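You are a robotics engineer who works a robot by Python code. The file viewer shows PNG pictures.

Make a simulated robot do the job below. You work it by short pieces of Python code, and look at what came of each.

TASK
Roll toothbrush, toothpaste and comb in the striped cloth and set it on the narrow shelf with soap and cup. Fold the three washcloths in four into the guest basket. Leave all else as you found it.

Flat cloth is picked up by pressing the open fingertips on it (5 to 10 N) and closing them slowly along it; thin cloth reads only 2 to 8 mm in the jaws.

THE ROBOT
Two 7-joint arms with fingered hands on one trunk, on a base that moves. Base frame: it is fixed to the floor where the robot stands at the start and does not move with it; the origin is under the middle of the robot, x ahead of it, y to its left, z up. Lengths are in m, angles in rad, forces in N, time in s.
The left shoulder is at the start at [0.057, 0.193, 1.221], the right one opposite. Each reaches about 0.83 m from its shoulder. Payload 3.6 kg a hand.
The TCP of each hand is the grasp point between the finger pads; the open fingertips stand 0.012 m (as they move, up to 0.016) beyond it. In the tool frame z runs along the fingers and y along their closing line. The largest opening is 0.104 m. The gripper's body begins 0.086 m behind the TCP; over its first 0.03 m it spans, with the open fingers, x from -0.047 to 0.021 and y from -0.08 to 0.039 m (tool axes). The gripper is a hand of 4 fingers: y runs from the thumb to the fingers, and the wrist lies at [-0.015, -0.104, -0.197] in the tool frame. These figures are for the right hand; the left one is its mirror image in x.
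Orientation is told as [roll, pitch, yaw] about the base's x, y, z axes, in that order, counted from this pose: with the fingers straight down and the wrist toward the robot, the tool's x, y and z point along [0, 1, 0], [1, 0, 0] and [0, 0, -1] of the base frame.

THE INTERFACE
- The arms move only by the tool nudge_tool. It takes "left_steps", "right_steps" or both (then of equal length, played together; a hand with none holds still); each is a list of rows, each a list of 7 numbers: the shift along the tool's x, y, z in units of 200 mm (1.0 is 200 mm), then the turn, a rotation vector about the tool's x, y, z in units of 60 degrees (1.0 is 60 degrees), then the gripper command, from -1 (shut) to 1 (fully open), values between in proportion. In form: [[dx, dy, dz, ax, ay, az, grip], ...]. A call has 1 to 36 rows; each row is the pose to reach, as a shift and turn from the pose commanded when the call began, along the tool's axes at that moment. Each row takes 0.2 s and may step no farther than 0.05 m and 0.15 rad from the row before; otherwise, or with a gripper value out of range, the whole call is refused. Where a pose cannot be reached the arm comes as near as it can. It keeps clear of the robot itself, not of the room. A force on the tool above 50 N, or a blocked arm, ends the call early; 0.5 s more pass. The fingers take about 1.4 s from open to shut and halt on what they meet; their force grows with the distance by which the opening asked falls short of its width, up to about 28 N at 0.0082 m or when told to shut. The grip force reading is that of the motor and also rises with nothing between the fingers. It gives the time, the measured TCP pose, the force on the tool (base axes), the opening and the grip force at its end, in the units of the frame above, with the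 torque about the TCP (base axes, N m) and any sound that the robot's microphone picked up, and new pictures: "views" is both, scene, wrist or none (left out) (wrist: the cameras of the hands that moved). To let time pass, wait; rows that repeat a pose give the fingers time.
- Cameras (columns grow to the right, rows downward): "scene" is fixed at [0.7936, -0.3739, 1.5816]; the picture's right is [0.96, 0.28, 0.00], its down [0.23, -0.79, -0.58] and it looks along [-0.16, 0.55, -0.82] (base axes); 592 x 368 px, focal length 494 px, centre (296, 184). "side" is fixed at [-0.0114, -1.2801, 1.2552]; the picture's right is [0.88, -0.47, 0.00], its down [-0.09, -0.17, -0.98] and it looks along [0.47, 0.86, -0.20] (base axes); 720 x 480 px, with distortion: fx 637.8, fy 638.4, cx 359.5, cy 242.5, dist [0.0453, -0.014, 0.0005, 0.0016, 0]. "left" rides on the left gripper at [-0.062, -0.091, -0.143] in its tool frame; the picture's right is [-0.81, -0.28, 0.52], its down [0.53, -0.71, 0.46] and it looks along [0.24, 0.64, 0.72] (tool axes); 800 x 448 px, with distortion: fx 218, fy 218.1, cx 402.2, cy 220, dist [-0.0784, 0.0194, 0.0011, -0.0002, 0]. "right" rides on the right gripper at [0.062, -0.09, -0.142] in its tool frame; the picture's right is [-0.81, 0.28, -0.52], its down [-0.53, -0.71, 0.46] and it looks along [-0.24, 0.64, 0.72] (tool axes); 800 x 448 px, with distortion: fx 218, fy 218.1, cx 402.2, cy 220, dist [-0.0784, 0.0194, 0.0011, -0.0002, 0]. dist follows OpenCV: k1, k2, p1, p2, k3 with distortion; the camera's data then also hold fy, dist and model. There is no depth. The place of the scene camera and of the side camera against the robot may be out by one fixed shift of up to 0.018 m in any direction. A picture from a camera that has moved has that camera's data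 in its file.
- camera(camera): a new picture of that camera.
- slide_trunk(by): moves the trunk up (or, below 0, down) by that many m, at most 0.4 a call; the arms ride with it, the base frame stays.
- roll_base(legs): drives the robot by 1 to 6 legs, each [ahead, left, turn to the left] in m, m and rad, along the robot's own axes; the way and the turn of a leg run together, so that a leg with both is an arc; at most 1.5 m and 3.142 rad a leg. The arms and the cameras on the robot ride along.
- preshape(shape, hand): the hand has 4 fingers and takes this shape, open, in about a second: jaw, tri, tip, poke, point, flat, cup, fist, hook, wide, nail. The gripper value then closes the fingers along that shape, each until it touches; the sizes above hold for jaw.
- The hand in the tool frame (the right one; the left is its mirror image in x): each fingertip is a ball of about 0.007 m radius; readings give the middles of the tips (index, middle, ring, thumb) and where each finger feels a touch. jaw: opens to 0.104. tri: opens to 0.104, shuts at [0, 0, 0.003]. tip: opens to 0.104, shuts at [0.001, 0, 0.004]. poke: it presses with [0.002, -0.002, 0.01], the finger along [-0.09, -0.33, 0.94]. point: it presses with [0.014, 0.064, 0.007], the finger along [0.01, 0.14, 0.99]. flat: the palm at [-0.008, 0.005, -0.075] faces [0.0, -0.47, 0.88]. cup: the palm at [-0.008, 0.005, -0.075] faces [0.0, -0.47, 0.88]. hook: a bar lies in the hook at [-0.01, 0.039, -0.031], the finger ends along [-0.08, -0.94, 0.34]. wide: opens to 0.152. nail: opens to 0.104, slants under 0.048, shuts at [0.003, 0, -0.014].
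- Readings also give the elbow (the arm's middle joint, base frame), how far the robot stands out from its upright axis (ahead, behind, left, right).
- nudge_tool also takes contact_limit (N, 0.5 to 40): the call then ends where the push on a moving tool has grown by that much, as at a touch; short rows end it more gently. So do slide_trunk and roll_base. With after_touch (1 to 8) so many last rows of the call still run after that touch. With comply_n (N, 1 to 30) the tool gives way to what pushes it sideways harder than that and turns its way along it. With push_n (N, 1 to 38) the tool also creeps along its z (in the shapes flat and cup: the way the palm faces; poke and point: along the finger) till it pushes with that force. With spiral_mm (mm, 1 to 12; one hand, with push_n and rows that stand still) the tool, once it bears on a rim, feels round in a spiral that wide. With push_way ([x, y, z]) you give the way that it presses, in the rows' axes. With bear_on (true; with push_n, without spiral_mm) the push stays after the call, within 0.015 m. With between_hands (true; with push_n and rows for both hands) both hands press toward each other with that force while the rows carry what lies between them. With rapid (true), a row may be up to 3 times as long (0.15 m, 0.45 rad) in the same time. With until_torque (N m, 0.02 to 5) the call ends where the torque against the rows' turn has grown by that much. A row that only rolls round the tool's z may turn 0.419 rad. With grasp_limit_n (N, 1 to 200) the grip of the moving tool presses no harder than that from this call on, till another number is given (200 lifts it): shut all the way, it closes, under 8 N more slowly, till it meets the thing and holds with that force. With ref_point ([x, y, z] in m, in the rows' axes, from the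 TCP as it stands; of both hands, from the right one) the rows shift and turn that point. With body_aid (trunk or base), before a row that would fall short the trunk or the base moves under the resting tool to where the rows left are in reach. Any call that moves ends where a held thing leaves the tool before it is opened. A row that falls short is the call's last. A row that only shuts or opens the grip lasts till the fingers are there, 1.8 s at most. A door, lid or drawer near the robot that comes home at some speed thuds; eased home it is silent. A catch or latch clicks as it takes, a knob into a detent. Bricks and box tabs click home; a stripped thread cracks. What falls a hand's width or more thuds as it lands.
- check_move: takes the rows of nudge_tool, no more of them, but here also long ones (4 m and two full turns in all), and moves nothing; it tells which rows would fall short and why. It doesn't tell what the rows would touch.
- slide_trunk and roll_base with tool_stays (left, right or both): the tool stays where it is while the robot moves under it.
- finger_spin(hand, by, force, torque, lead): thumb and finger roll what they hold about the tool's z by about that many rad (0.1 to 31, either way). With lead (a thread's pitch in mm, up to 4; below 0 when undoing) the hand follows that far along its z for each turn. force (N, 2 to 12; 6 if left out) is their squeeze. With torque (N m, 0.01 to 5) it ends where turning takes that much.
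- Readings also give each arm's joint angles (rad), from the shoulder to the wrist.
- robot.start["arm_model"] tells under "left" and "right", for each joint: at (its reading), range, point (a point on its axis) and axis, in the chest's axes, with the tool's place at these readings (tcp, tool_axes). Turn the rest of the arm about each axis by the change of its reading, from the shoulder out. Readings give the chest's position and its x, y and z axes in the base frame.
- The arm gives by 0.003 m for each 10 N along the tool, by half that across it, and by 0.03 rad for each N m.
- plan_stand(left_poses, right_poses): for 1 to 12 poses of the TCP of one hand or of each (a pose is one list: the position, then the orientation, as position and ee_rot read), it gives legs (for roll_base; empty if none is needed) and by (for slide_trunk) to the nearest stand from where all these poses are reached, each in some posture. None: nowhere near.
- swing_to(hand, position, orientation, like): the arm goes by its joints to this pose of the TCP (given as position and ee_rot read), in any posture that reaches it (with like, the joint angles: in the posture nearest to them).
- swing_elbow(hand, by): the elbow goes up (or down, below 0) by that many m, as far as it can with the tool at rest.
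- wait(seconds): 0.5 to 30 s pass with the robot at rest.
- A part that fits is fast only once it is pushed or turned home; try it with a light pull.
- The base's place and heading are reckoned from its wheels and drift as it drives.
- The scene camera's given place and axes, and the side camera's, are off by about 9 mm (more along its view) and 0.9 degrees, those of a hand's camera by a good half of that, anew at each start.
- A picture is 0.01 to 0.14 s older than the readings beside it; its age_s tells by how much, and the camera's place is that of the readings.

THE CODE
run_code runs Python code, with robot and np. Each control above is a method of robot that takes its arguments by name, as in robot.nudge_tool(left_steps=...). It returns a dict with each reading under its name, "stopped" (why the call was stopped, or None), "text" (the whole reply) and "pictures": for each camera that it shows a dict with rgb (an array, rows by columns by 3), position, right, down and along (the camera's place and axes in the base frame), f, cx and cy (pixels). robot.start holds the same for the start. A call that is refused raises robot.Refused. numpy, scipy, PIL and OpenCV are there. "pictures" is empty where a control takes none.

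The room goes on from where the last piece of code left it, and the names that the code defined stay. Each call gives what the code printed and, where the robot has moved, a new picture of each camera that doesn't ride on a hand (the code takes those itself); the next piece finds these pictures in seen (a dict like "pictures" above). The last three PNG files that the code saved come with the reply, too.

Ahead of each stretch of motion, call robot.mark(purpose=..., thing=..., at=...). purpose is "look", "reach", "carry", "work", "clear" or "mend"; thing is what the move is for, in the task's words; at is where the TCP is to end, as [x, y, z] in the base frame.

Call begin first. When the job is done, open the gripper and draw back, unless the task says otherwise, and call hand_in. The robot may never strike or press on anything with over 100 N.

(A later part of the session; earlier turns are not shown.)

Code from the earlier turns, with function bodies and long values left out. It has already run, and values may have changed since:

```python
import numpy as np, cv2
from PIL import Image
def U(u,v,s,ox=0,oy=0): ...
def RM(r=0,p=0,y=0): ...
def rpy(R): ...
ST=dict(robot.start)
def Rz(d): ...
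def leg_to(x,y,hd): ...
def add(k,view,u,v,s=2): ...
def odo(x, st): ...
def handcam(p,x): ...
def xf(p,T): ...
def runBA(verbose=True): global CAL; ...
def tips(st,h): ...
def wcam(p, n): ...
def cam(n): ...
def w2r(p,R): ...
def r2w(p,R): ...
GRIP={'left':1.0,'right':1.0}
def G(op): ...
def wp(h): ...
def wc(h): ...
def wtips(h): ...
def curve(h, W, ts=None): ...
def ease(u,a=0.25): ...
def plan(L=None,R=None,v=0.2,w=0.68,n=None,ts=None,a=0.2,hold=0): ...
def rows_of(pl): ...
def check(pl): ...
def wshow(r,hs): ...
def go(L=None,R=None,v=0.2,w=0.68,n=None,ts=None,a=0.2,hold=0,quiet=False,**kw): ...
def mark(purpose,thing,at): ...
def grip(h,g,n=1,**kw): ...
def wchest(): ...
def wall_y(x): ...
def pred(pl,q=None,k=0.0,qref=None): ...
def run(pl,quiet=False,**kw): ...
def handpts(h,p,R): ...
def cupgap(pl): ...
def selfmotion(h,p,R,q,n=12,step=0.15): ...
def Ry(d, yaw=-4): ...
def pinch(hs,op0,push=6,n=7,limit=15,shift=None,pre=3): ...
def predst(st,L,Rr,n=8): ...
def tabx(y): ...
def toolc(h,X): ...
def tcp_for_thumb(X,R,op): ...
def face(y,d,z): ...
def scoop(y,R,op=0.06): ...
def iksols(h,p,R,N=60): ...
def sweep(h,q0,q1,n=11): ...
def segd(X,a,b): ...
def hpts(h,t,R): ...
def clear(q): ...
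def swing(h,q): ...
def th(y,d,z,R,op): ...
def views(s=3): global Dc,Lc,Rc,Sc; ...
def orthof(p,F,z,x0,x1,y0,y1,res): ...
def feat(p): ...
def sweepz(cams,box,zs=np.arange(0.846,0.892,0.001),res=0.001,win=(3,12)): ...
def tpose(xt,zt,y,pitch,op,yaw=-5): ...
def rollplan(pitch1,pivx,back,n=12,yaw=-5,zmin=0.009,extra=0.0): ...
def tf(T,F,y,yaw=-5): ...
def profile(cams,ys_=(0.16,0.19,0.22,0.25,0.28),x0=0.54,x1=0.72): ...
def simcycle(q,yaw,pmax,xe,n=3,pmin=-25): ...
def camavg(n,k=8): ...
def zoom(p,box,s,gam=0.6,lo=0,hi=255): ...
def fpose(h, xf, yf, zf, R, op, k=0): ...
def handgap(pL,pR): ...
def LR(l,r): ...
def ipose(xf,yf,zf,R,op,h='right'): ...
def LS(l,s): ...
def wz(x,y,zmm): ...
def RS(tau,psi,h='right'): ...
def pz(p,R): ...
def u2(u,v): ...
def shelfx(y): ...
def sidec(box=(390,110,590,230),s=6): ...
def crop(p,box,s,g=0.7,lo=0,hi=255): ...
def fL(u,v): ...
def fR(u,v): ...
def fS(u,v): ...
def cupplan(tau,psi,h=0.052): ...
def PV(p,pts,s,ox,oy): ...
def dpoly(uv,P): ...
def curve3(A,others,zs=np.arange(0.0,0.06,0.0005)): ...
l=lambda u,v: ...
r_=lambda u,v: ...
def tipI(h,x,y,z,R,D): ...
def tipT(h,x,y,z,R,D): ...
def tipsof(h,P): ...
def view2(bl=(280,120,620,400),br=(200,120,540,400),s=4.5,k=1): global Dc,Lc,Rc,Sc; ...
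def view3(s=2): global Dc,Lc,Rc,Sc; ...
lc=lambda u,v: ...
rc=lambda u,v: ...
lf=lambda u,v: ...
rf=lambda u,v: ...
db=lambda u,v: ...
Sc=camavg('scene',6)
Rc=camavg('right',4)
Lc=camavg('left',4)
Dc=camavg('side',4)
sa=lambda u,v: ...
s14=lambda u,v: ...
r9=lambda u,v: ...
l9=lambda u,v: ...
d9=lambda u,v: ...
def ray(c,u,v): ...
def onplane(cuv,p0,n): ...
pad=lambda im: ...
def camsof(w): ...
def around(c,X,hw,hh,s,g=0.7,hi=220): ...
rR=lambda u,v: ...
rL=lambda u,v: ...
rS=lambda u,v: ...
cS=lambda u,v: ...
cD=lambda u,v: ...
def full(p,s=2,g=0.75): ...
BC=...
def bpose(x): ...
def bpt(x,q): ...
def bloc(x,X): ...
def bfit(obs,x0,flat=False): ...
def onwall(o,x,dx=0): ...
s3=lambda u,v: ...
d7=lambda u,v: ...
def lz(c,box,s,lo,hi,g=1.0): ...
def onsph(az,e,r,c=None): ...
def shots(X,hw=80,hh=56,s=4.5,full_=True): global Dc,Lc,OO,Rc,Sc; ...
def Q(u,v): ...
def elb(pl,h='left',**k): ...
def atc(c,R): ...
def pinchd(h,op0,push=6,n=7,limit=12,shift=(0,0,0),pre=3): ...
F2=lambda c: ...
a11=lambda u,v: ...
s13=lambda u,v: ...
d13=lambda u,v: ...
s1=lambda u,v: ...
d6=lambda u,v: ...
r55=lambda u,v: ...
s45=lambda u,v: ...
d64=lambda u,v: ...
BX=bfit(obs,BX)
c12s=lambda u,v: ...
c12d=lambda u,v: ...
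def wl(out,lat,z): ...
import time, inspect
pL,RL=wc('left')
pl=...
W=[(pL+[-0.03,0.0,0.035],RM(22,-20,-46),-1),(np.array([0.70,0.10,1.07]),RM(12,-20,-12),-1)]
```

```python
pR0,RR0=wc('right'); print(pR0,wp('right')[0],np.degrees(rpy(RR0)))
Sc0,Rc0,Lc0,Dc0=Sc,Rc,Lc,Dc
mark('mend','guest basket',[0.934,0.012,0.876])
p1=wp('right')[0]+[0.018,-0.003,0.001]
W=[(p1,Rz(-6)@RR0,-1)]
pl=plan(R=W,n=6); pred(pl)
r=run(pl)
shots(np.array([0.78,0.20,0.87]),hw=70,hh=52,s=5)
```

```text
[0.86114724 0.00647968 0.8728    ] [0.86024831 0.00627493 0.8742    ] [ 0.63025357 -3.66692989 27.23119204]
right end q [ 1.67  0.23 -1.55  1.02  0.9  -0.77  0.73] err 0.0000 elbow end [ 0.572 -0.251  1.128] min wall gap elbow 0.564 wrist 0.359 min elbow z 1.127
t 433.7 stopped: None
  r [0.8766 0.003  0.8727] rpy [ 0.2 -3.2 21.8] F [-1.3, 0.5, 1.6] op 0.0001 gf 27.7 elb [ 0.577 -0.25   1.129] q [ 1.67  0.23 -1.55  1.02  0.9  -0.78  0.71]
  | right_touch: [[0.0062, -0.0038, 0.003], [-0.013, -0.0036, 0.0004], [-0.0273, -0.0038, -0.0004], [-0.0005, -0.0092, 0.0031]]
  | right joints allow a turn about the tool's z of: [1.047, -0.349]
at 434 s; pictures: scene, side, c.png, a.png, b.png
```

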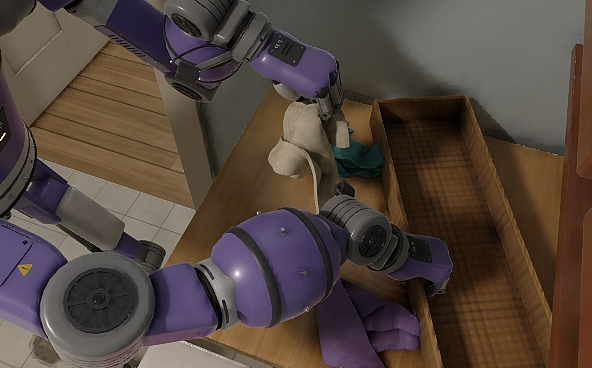

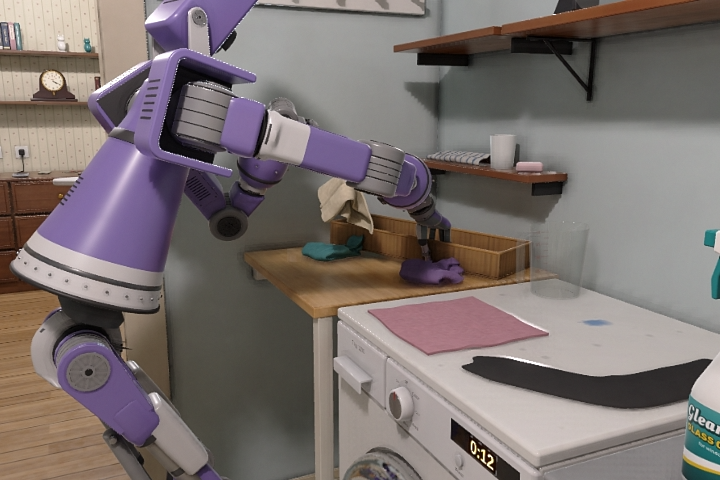

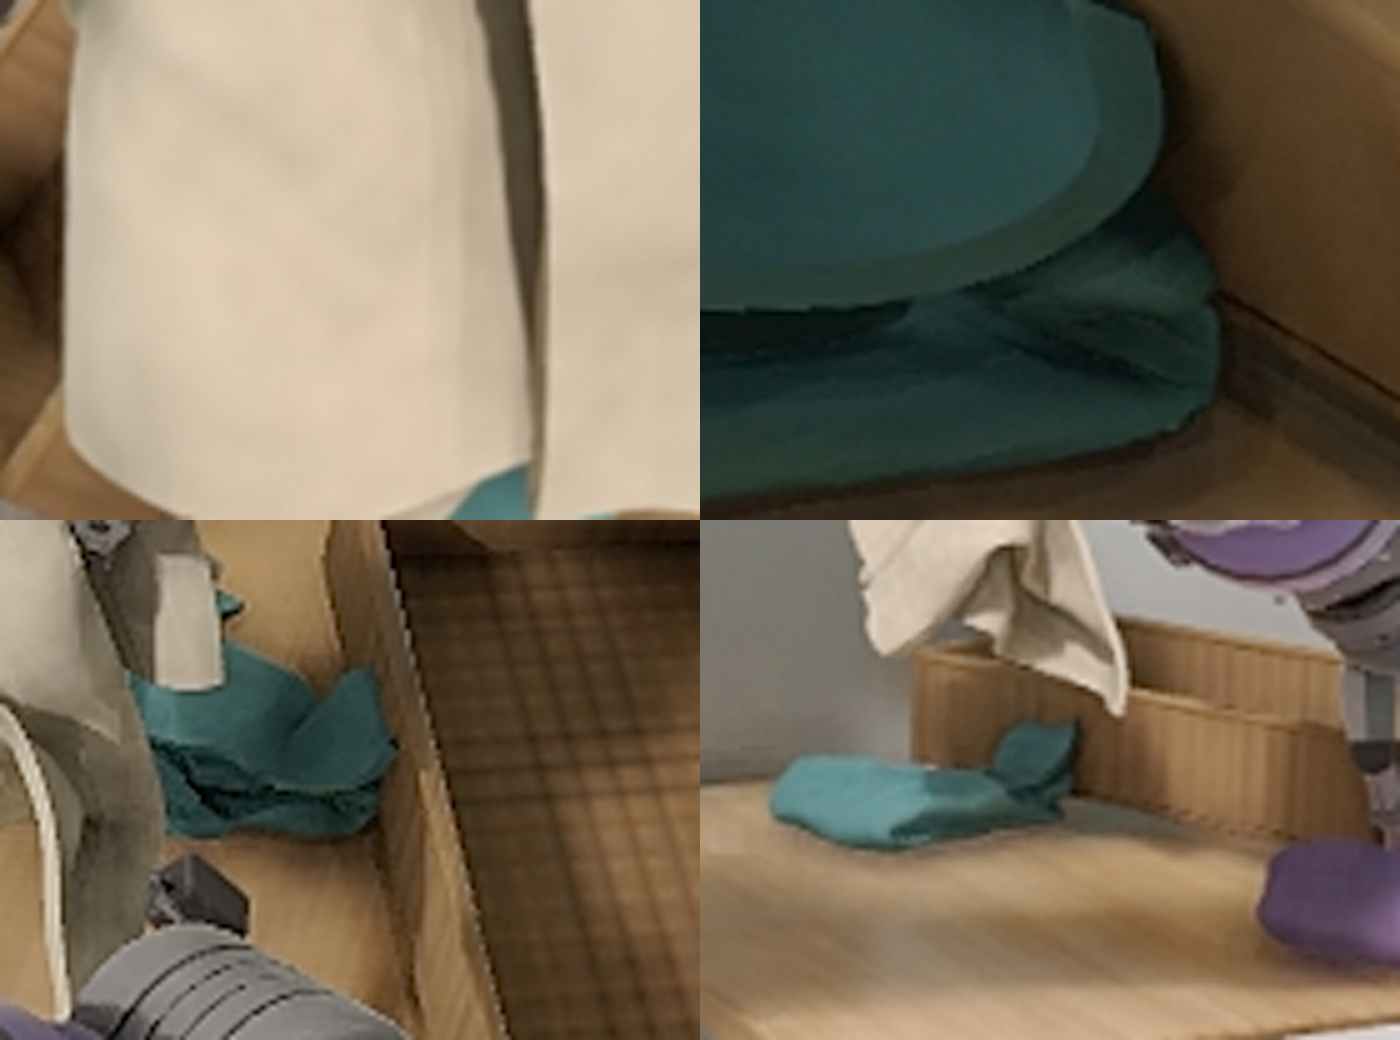

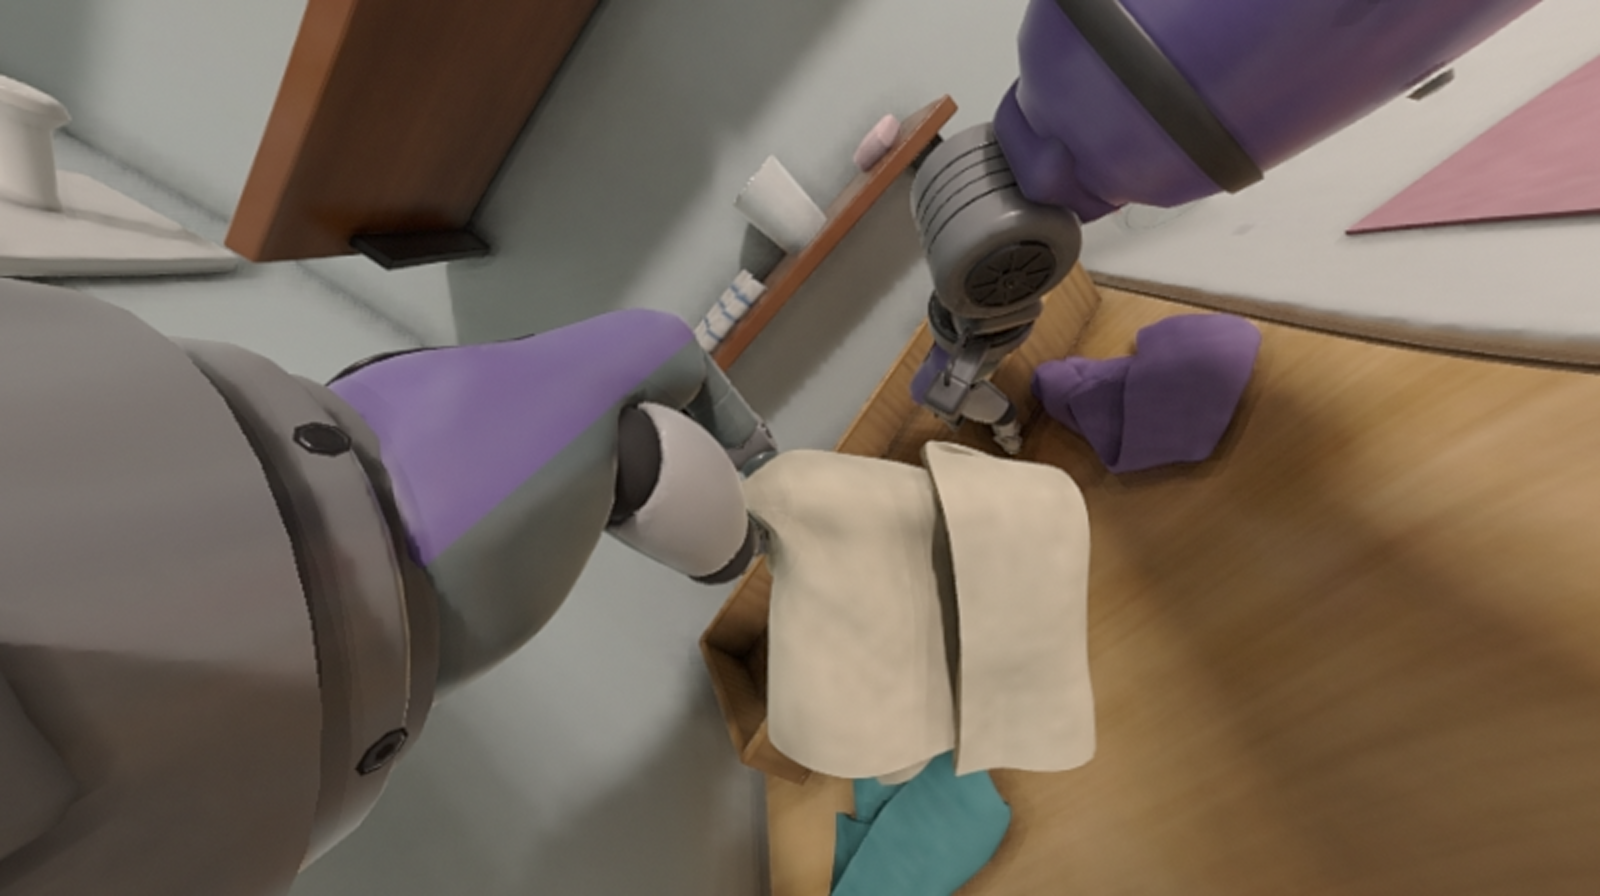

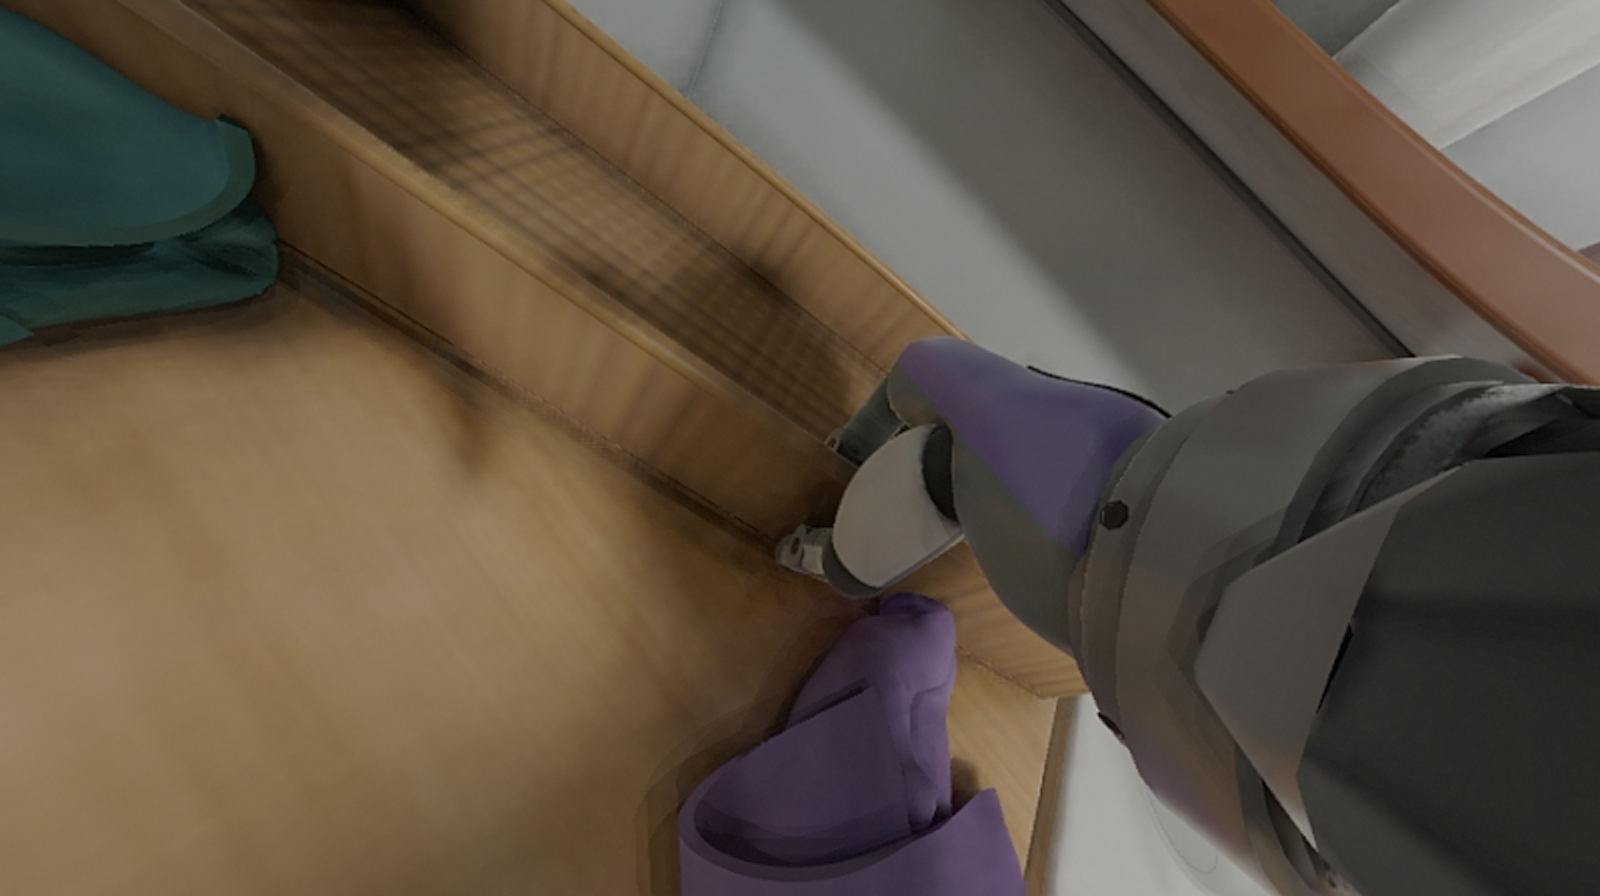

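```python
Image.fromarray(lz(Sc,(340,70,592,368),4,0,200,0.7)).save('a.png')
Image.fromarray(lz(Dc,(280,190,560,300),5,0,220,0.8)).save('b.png')
```

```text
at 434 s; pictures: a.png, b.png
```

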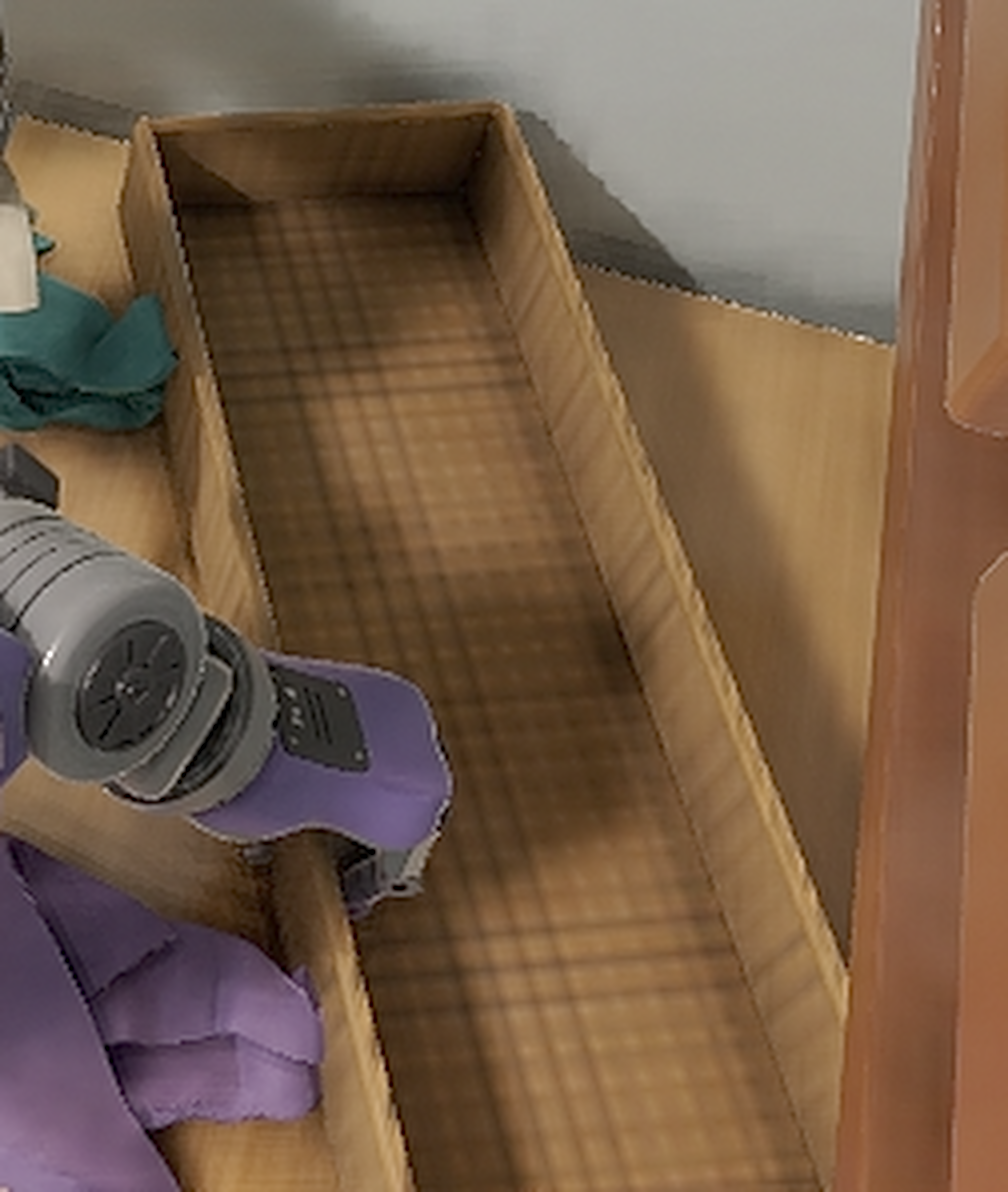

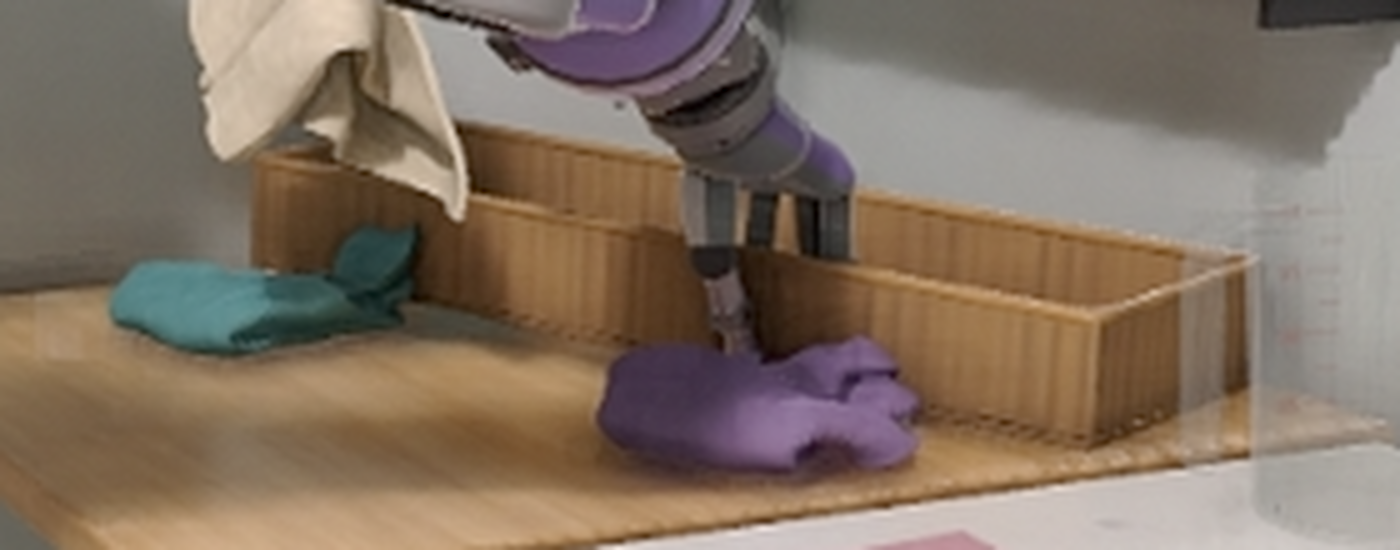

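```python
fa=lambda u,v:(Sc,)+U(u,v,4,340,70); fb=lambda u,v:(Dc,)+U(u,v,5,280,190)
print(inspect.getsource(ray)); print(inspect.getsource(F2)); print(BC)
```

```text
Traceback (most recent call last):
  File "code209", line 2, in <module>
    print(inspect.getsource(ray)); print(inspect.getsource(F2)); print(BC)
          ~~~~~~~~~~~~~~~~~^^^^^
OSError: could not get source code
at 434 s; pictures: none, as the robot has not moved
```

```python
print(BC)
BX=bfit([(fa(138,118),'FLt',None),(fa(506,100),'BLt',None),(fb(1100,316),'FRt',None),(fb(1258,257),'BRt',None),(fb(1093,447),'FRb',None),(fb(253,155),'FLt',None),(fa(850,978),'BLt','BRt')],BX)
for k in('FLt','BLt','FRt','BRt','FLb','FRb'): print(k,bpt(BX,k).round(3))
print(wall_y(bpt(BX,'BLt')[0]))
```

```text
(p, u, v)
{'FLt': (0, 0.257, 0.063), 'FRt': (0, -0.257, 0.063), 'BLt': (0.167, 0.257, 0.063), 'BRt': (0.167, -0.257, 0.063), 'FLb': (0, 0.257, 0), 'FRb': (0, -0.257, 0), 'BLb': (0.167, 0.257, 0), 'BRb': (0.167, -0.257, 0)}
basket [ 0.8472  0.0696  0.8584 22.5213  0.1498  1.7643] res [ 0.1  1.7  1.7 -1.7 -2.6 -3.2 -0.6  0.7  0.5  0.2  0.   0.7  0.1 -0.4
 -0.8  0.7 -0.1  1.1 -1. ]
FLt [0.75  0.305 0.929]
BLt [0.904 0.369 0.929]
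FRt [ 0.947 -0.169  0.913]
BRt [ 1.101 -0.105  0.913]
FLb [0.749 0.307 0.866]
FRb [ 0.946 -0.168  0.85 ]
0.36022590132888976
at 434 s; pictures: none, as the robot has not moved
```

```python
p,R=wc('right')
W=[(p+[0.001,-0.009,0],Rz(-4)@R,-1),(p+[0.008,-0.010,0],Rz(-13)@R,-1)]
pl=plan(R=W,n=9); pred(pl)
r=run(pl,contact_limit=8)
print(ST['right_wrist_torque'])
shots(np.array([0.80,0.20,0.87]),hw=70,hh=52,s=5)
```

```text
right end q [ 1.67  0.19 -1.54  1.    0.75 -0.9   1.  ] err 0.0002 elbow end [ 0.572 -0.24   1.127] min wall gap elbow 0.552 wrist 0.345 min elbow z 1.127
t 436.1 stopped: None
  r [ 0.8851 -0.0078  0.8741] rpy [ 0.1 -3.3  8.7] F [-0.9, 0.1, 2.1] op 0.0001 gf 28.3 elb [ 0.571 -0.241  1.128] q [ 1.66  0.19 -1.54  1.    0.74 -0.9   0.98]
  | right_touch: [[0.0048, -0.0053, 0.0036], [-0.0066, -0.0041, 0.002], [-0.029, -0.001, 0.0008], [-0.0002, -0.0087, 0.0031]]
  | right joints allow a turn about the tool's z of: [0.873, -0.524]
[-0.06, 0.05, 0.32]
at 437 s; pictures: scene, side, c.png, a.png, b.png
```

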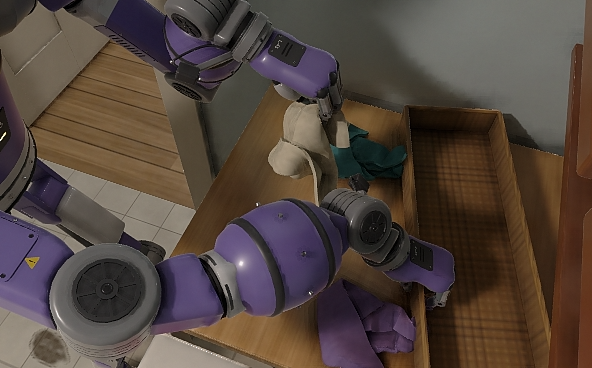

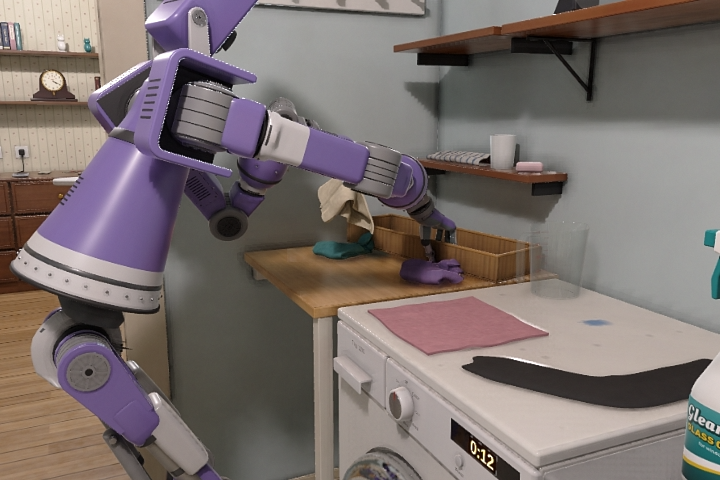

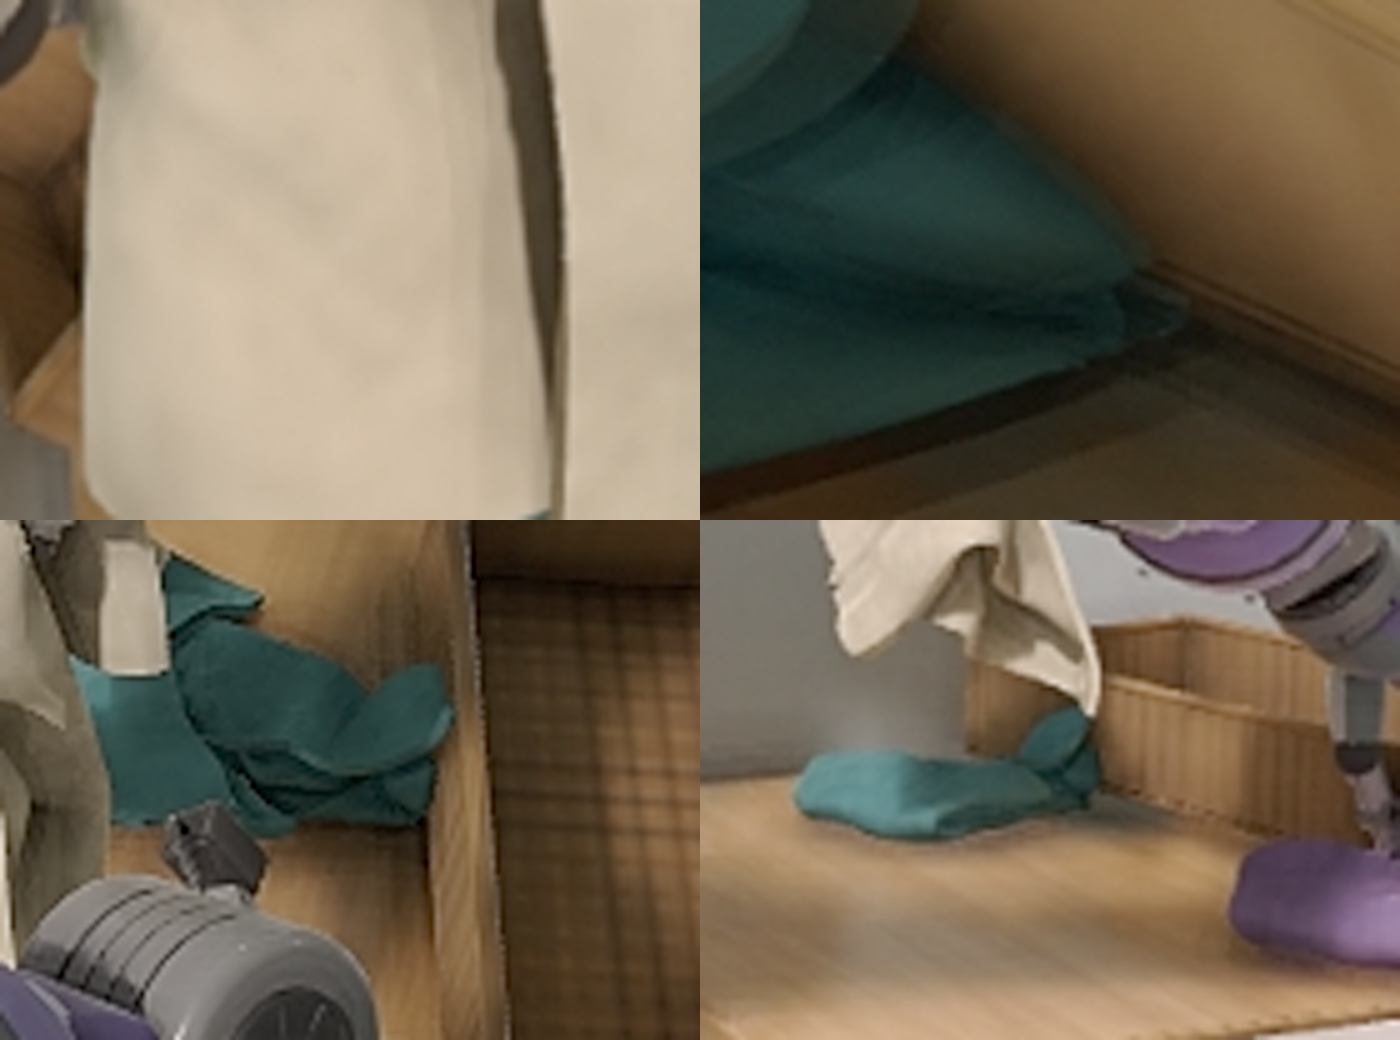

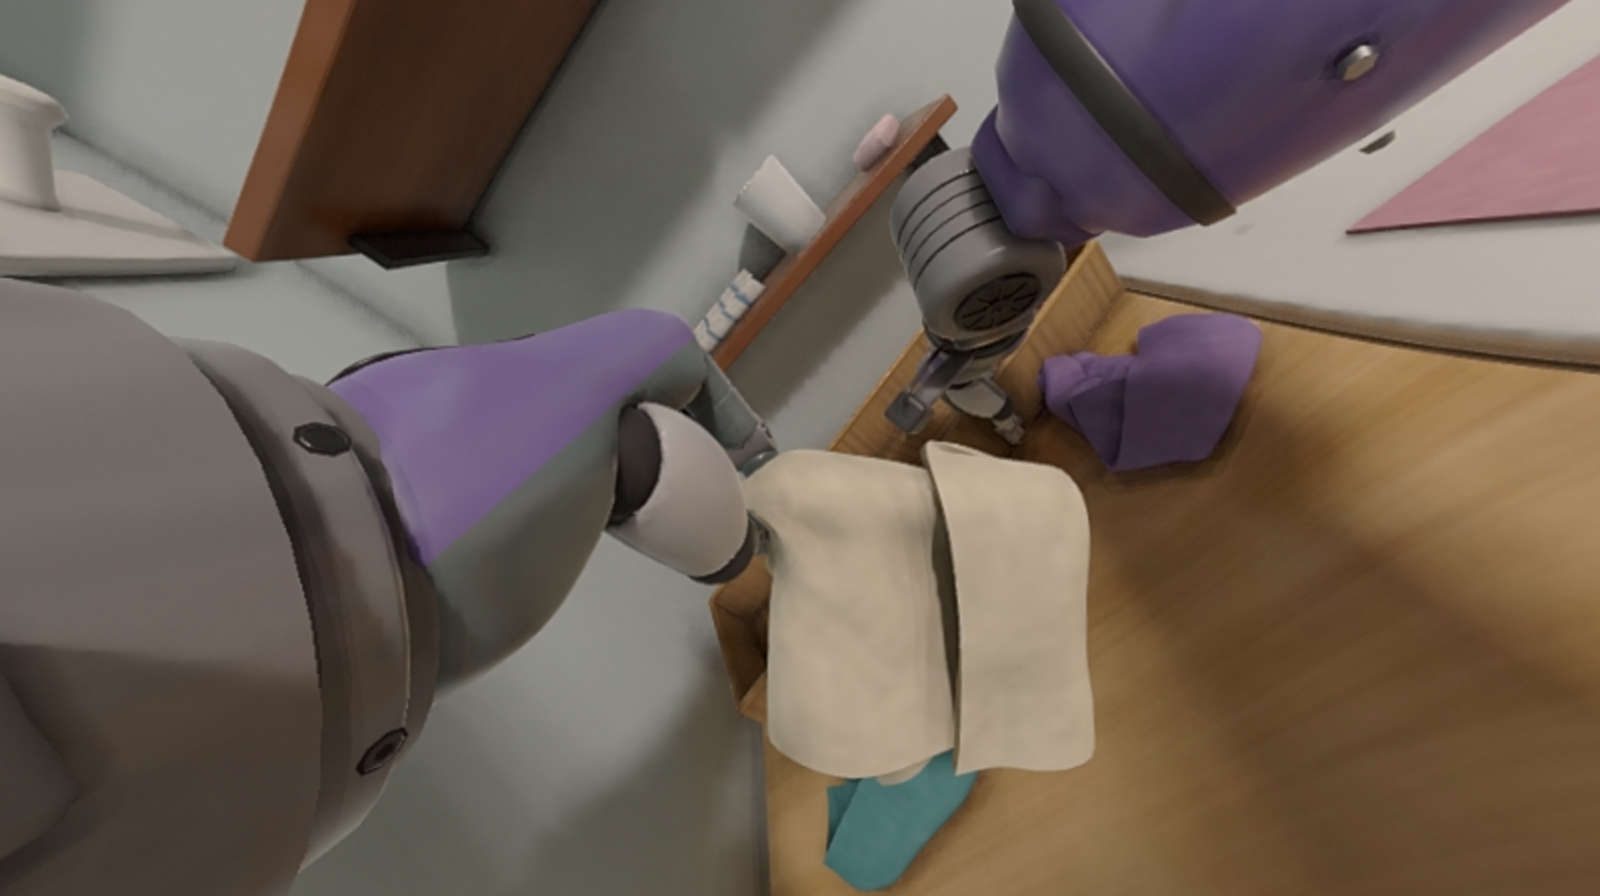

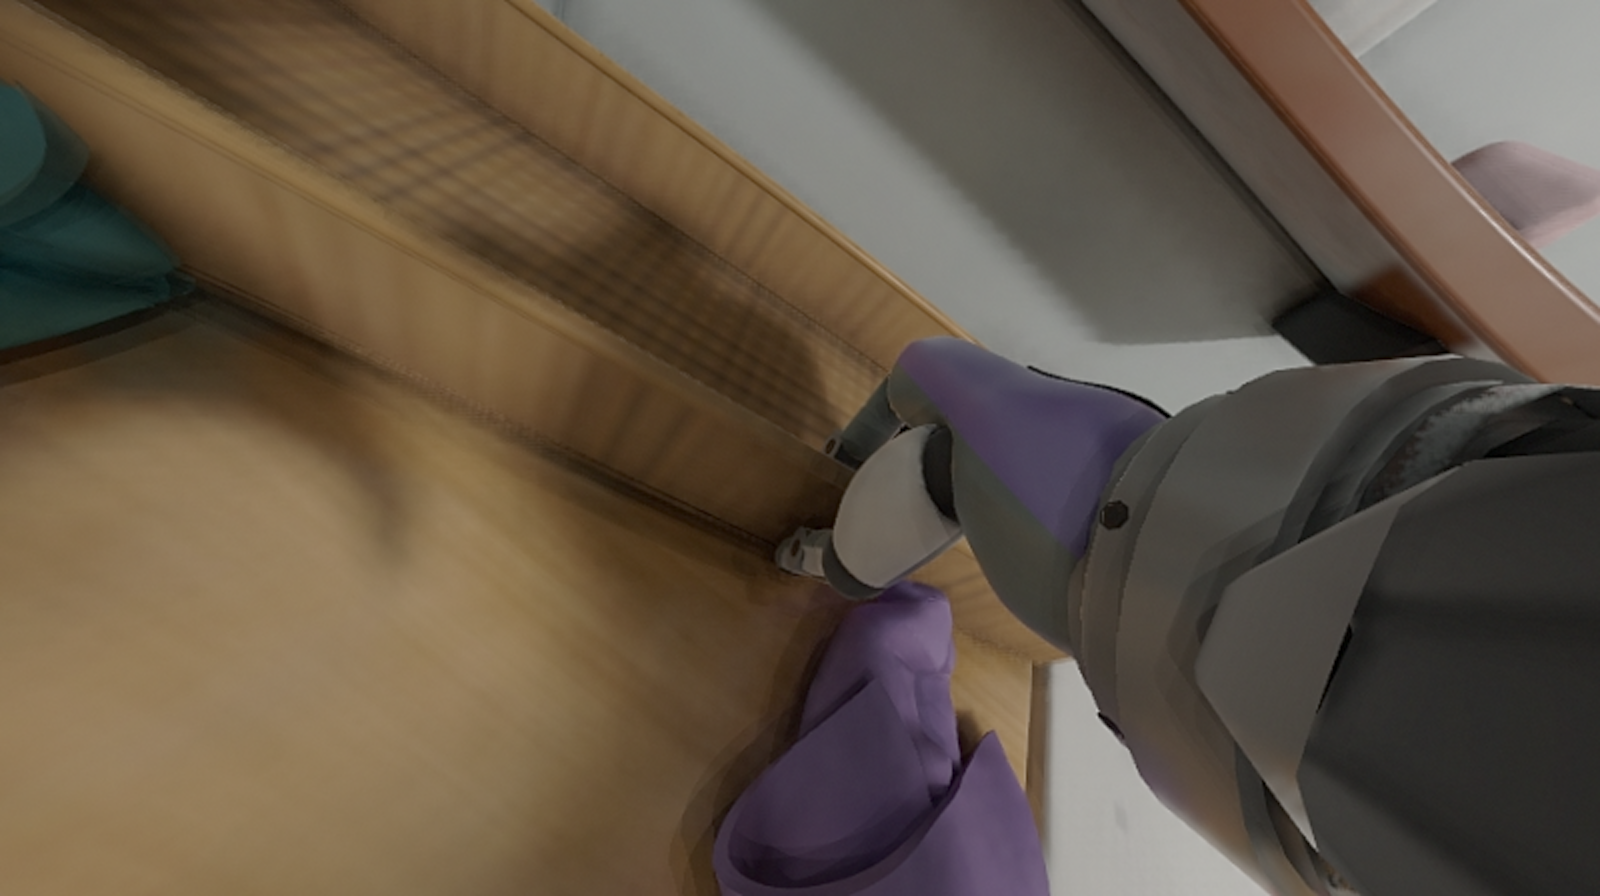

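```python
pL,RL=wc('left')
W=[(np.array([0.645,0.075,1.00]),RM(5,-15,-8),-1),(np.array([0.655,0.06,0.93]),RM(0,-15,-5),-1),(np.array([0.685,0.055,0.876]),RM(0,-15,-5),-1)]
pl=plan(L=W,v=0.12); o=pred(pl); print([round(float(handgap(x,wp('right'))),3) for x in pl['left']]); check(pl)
Image.fromarray(lz(Rc,(0,20,200,200),6,0,130,0.7)).save('a.png')
```

```text
left end q [ 0.54  0.25 -0.52  2.12 -0.09 -1.28  0.47] err 0.0002 elbow end [0.313 0.227 0.921] min wall gap elbow 0.086 wrist 0.212 min elbow z 0.921
[0.054, 0.052, 0.052, 0.055, 0.058, 0.058, 0.051, 0.047, 0.047, 0.049, 0.052, 0.056, 0.059, 0.059]
check 14 rows: every row is in reach
at 437 s; pictures: scene, side, a.png
```

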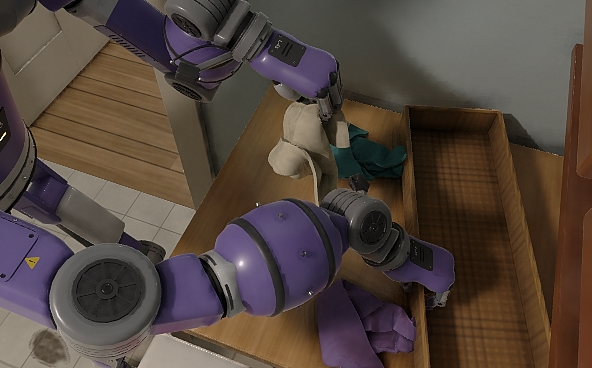

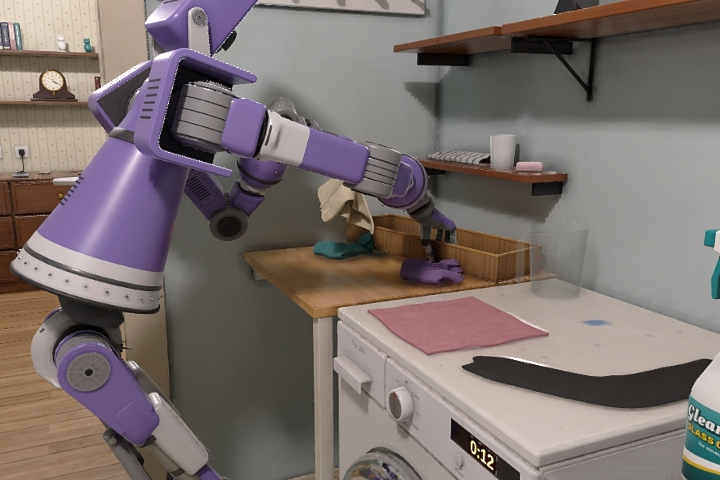

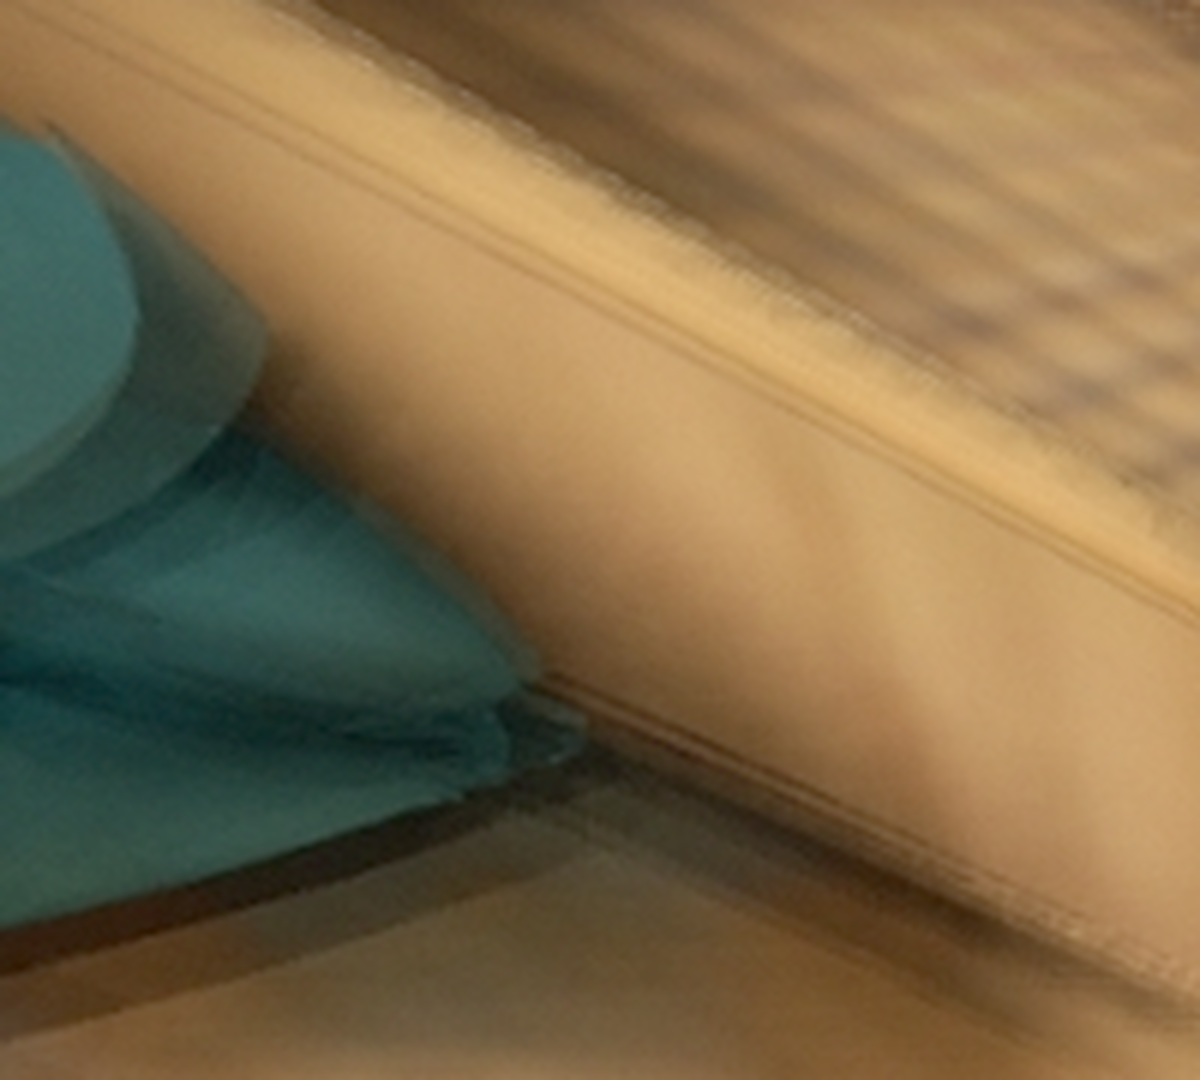

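```python
mark('carry','cream washcloth',[0.685,0.055,0.876])
r=run(pl)
shots(np.array([0.65,0.05,0.87]),hw=70,hh=52,s=5)
```

```text
t 440.3 stopped: None
  l [0.6847 0.0556 0.8757] rpy [  0.1 -14.7  -5.1] F [0.4, -0.7, 0.7] op 0.0024 gf 27.6 elb [0.312 0.225 0.919] q [ 0.53  0.25 -0.51  2.12 -0.09 -1.28  0.46]
  | right_touch: [[0.0077, -0.0024, 0.003], [-0.0111, -0.0029, 0.0017], [-0.0282, -0.0021, -0.0018], [0.0021, -0.009, 0.0033]]
  | left joints allow a turn about the tool's z of: [3.316, -1.047]
at 440 s; pictures: scene, side, c.png, a.png, b.png
```

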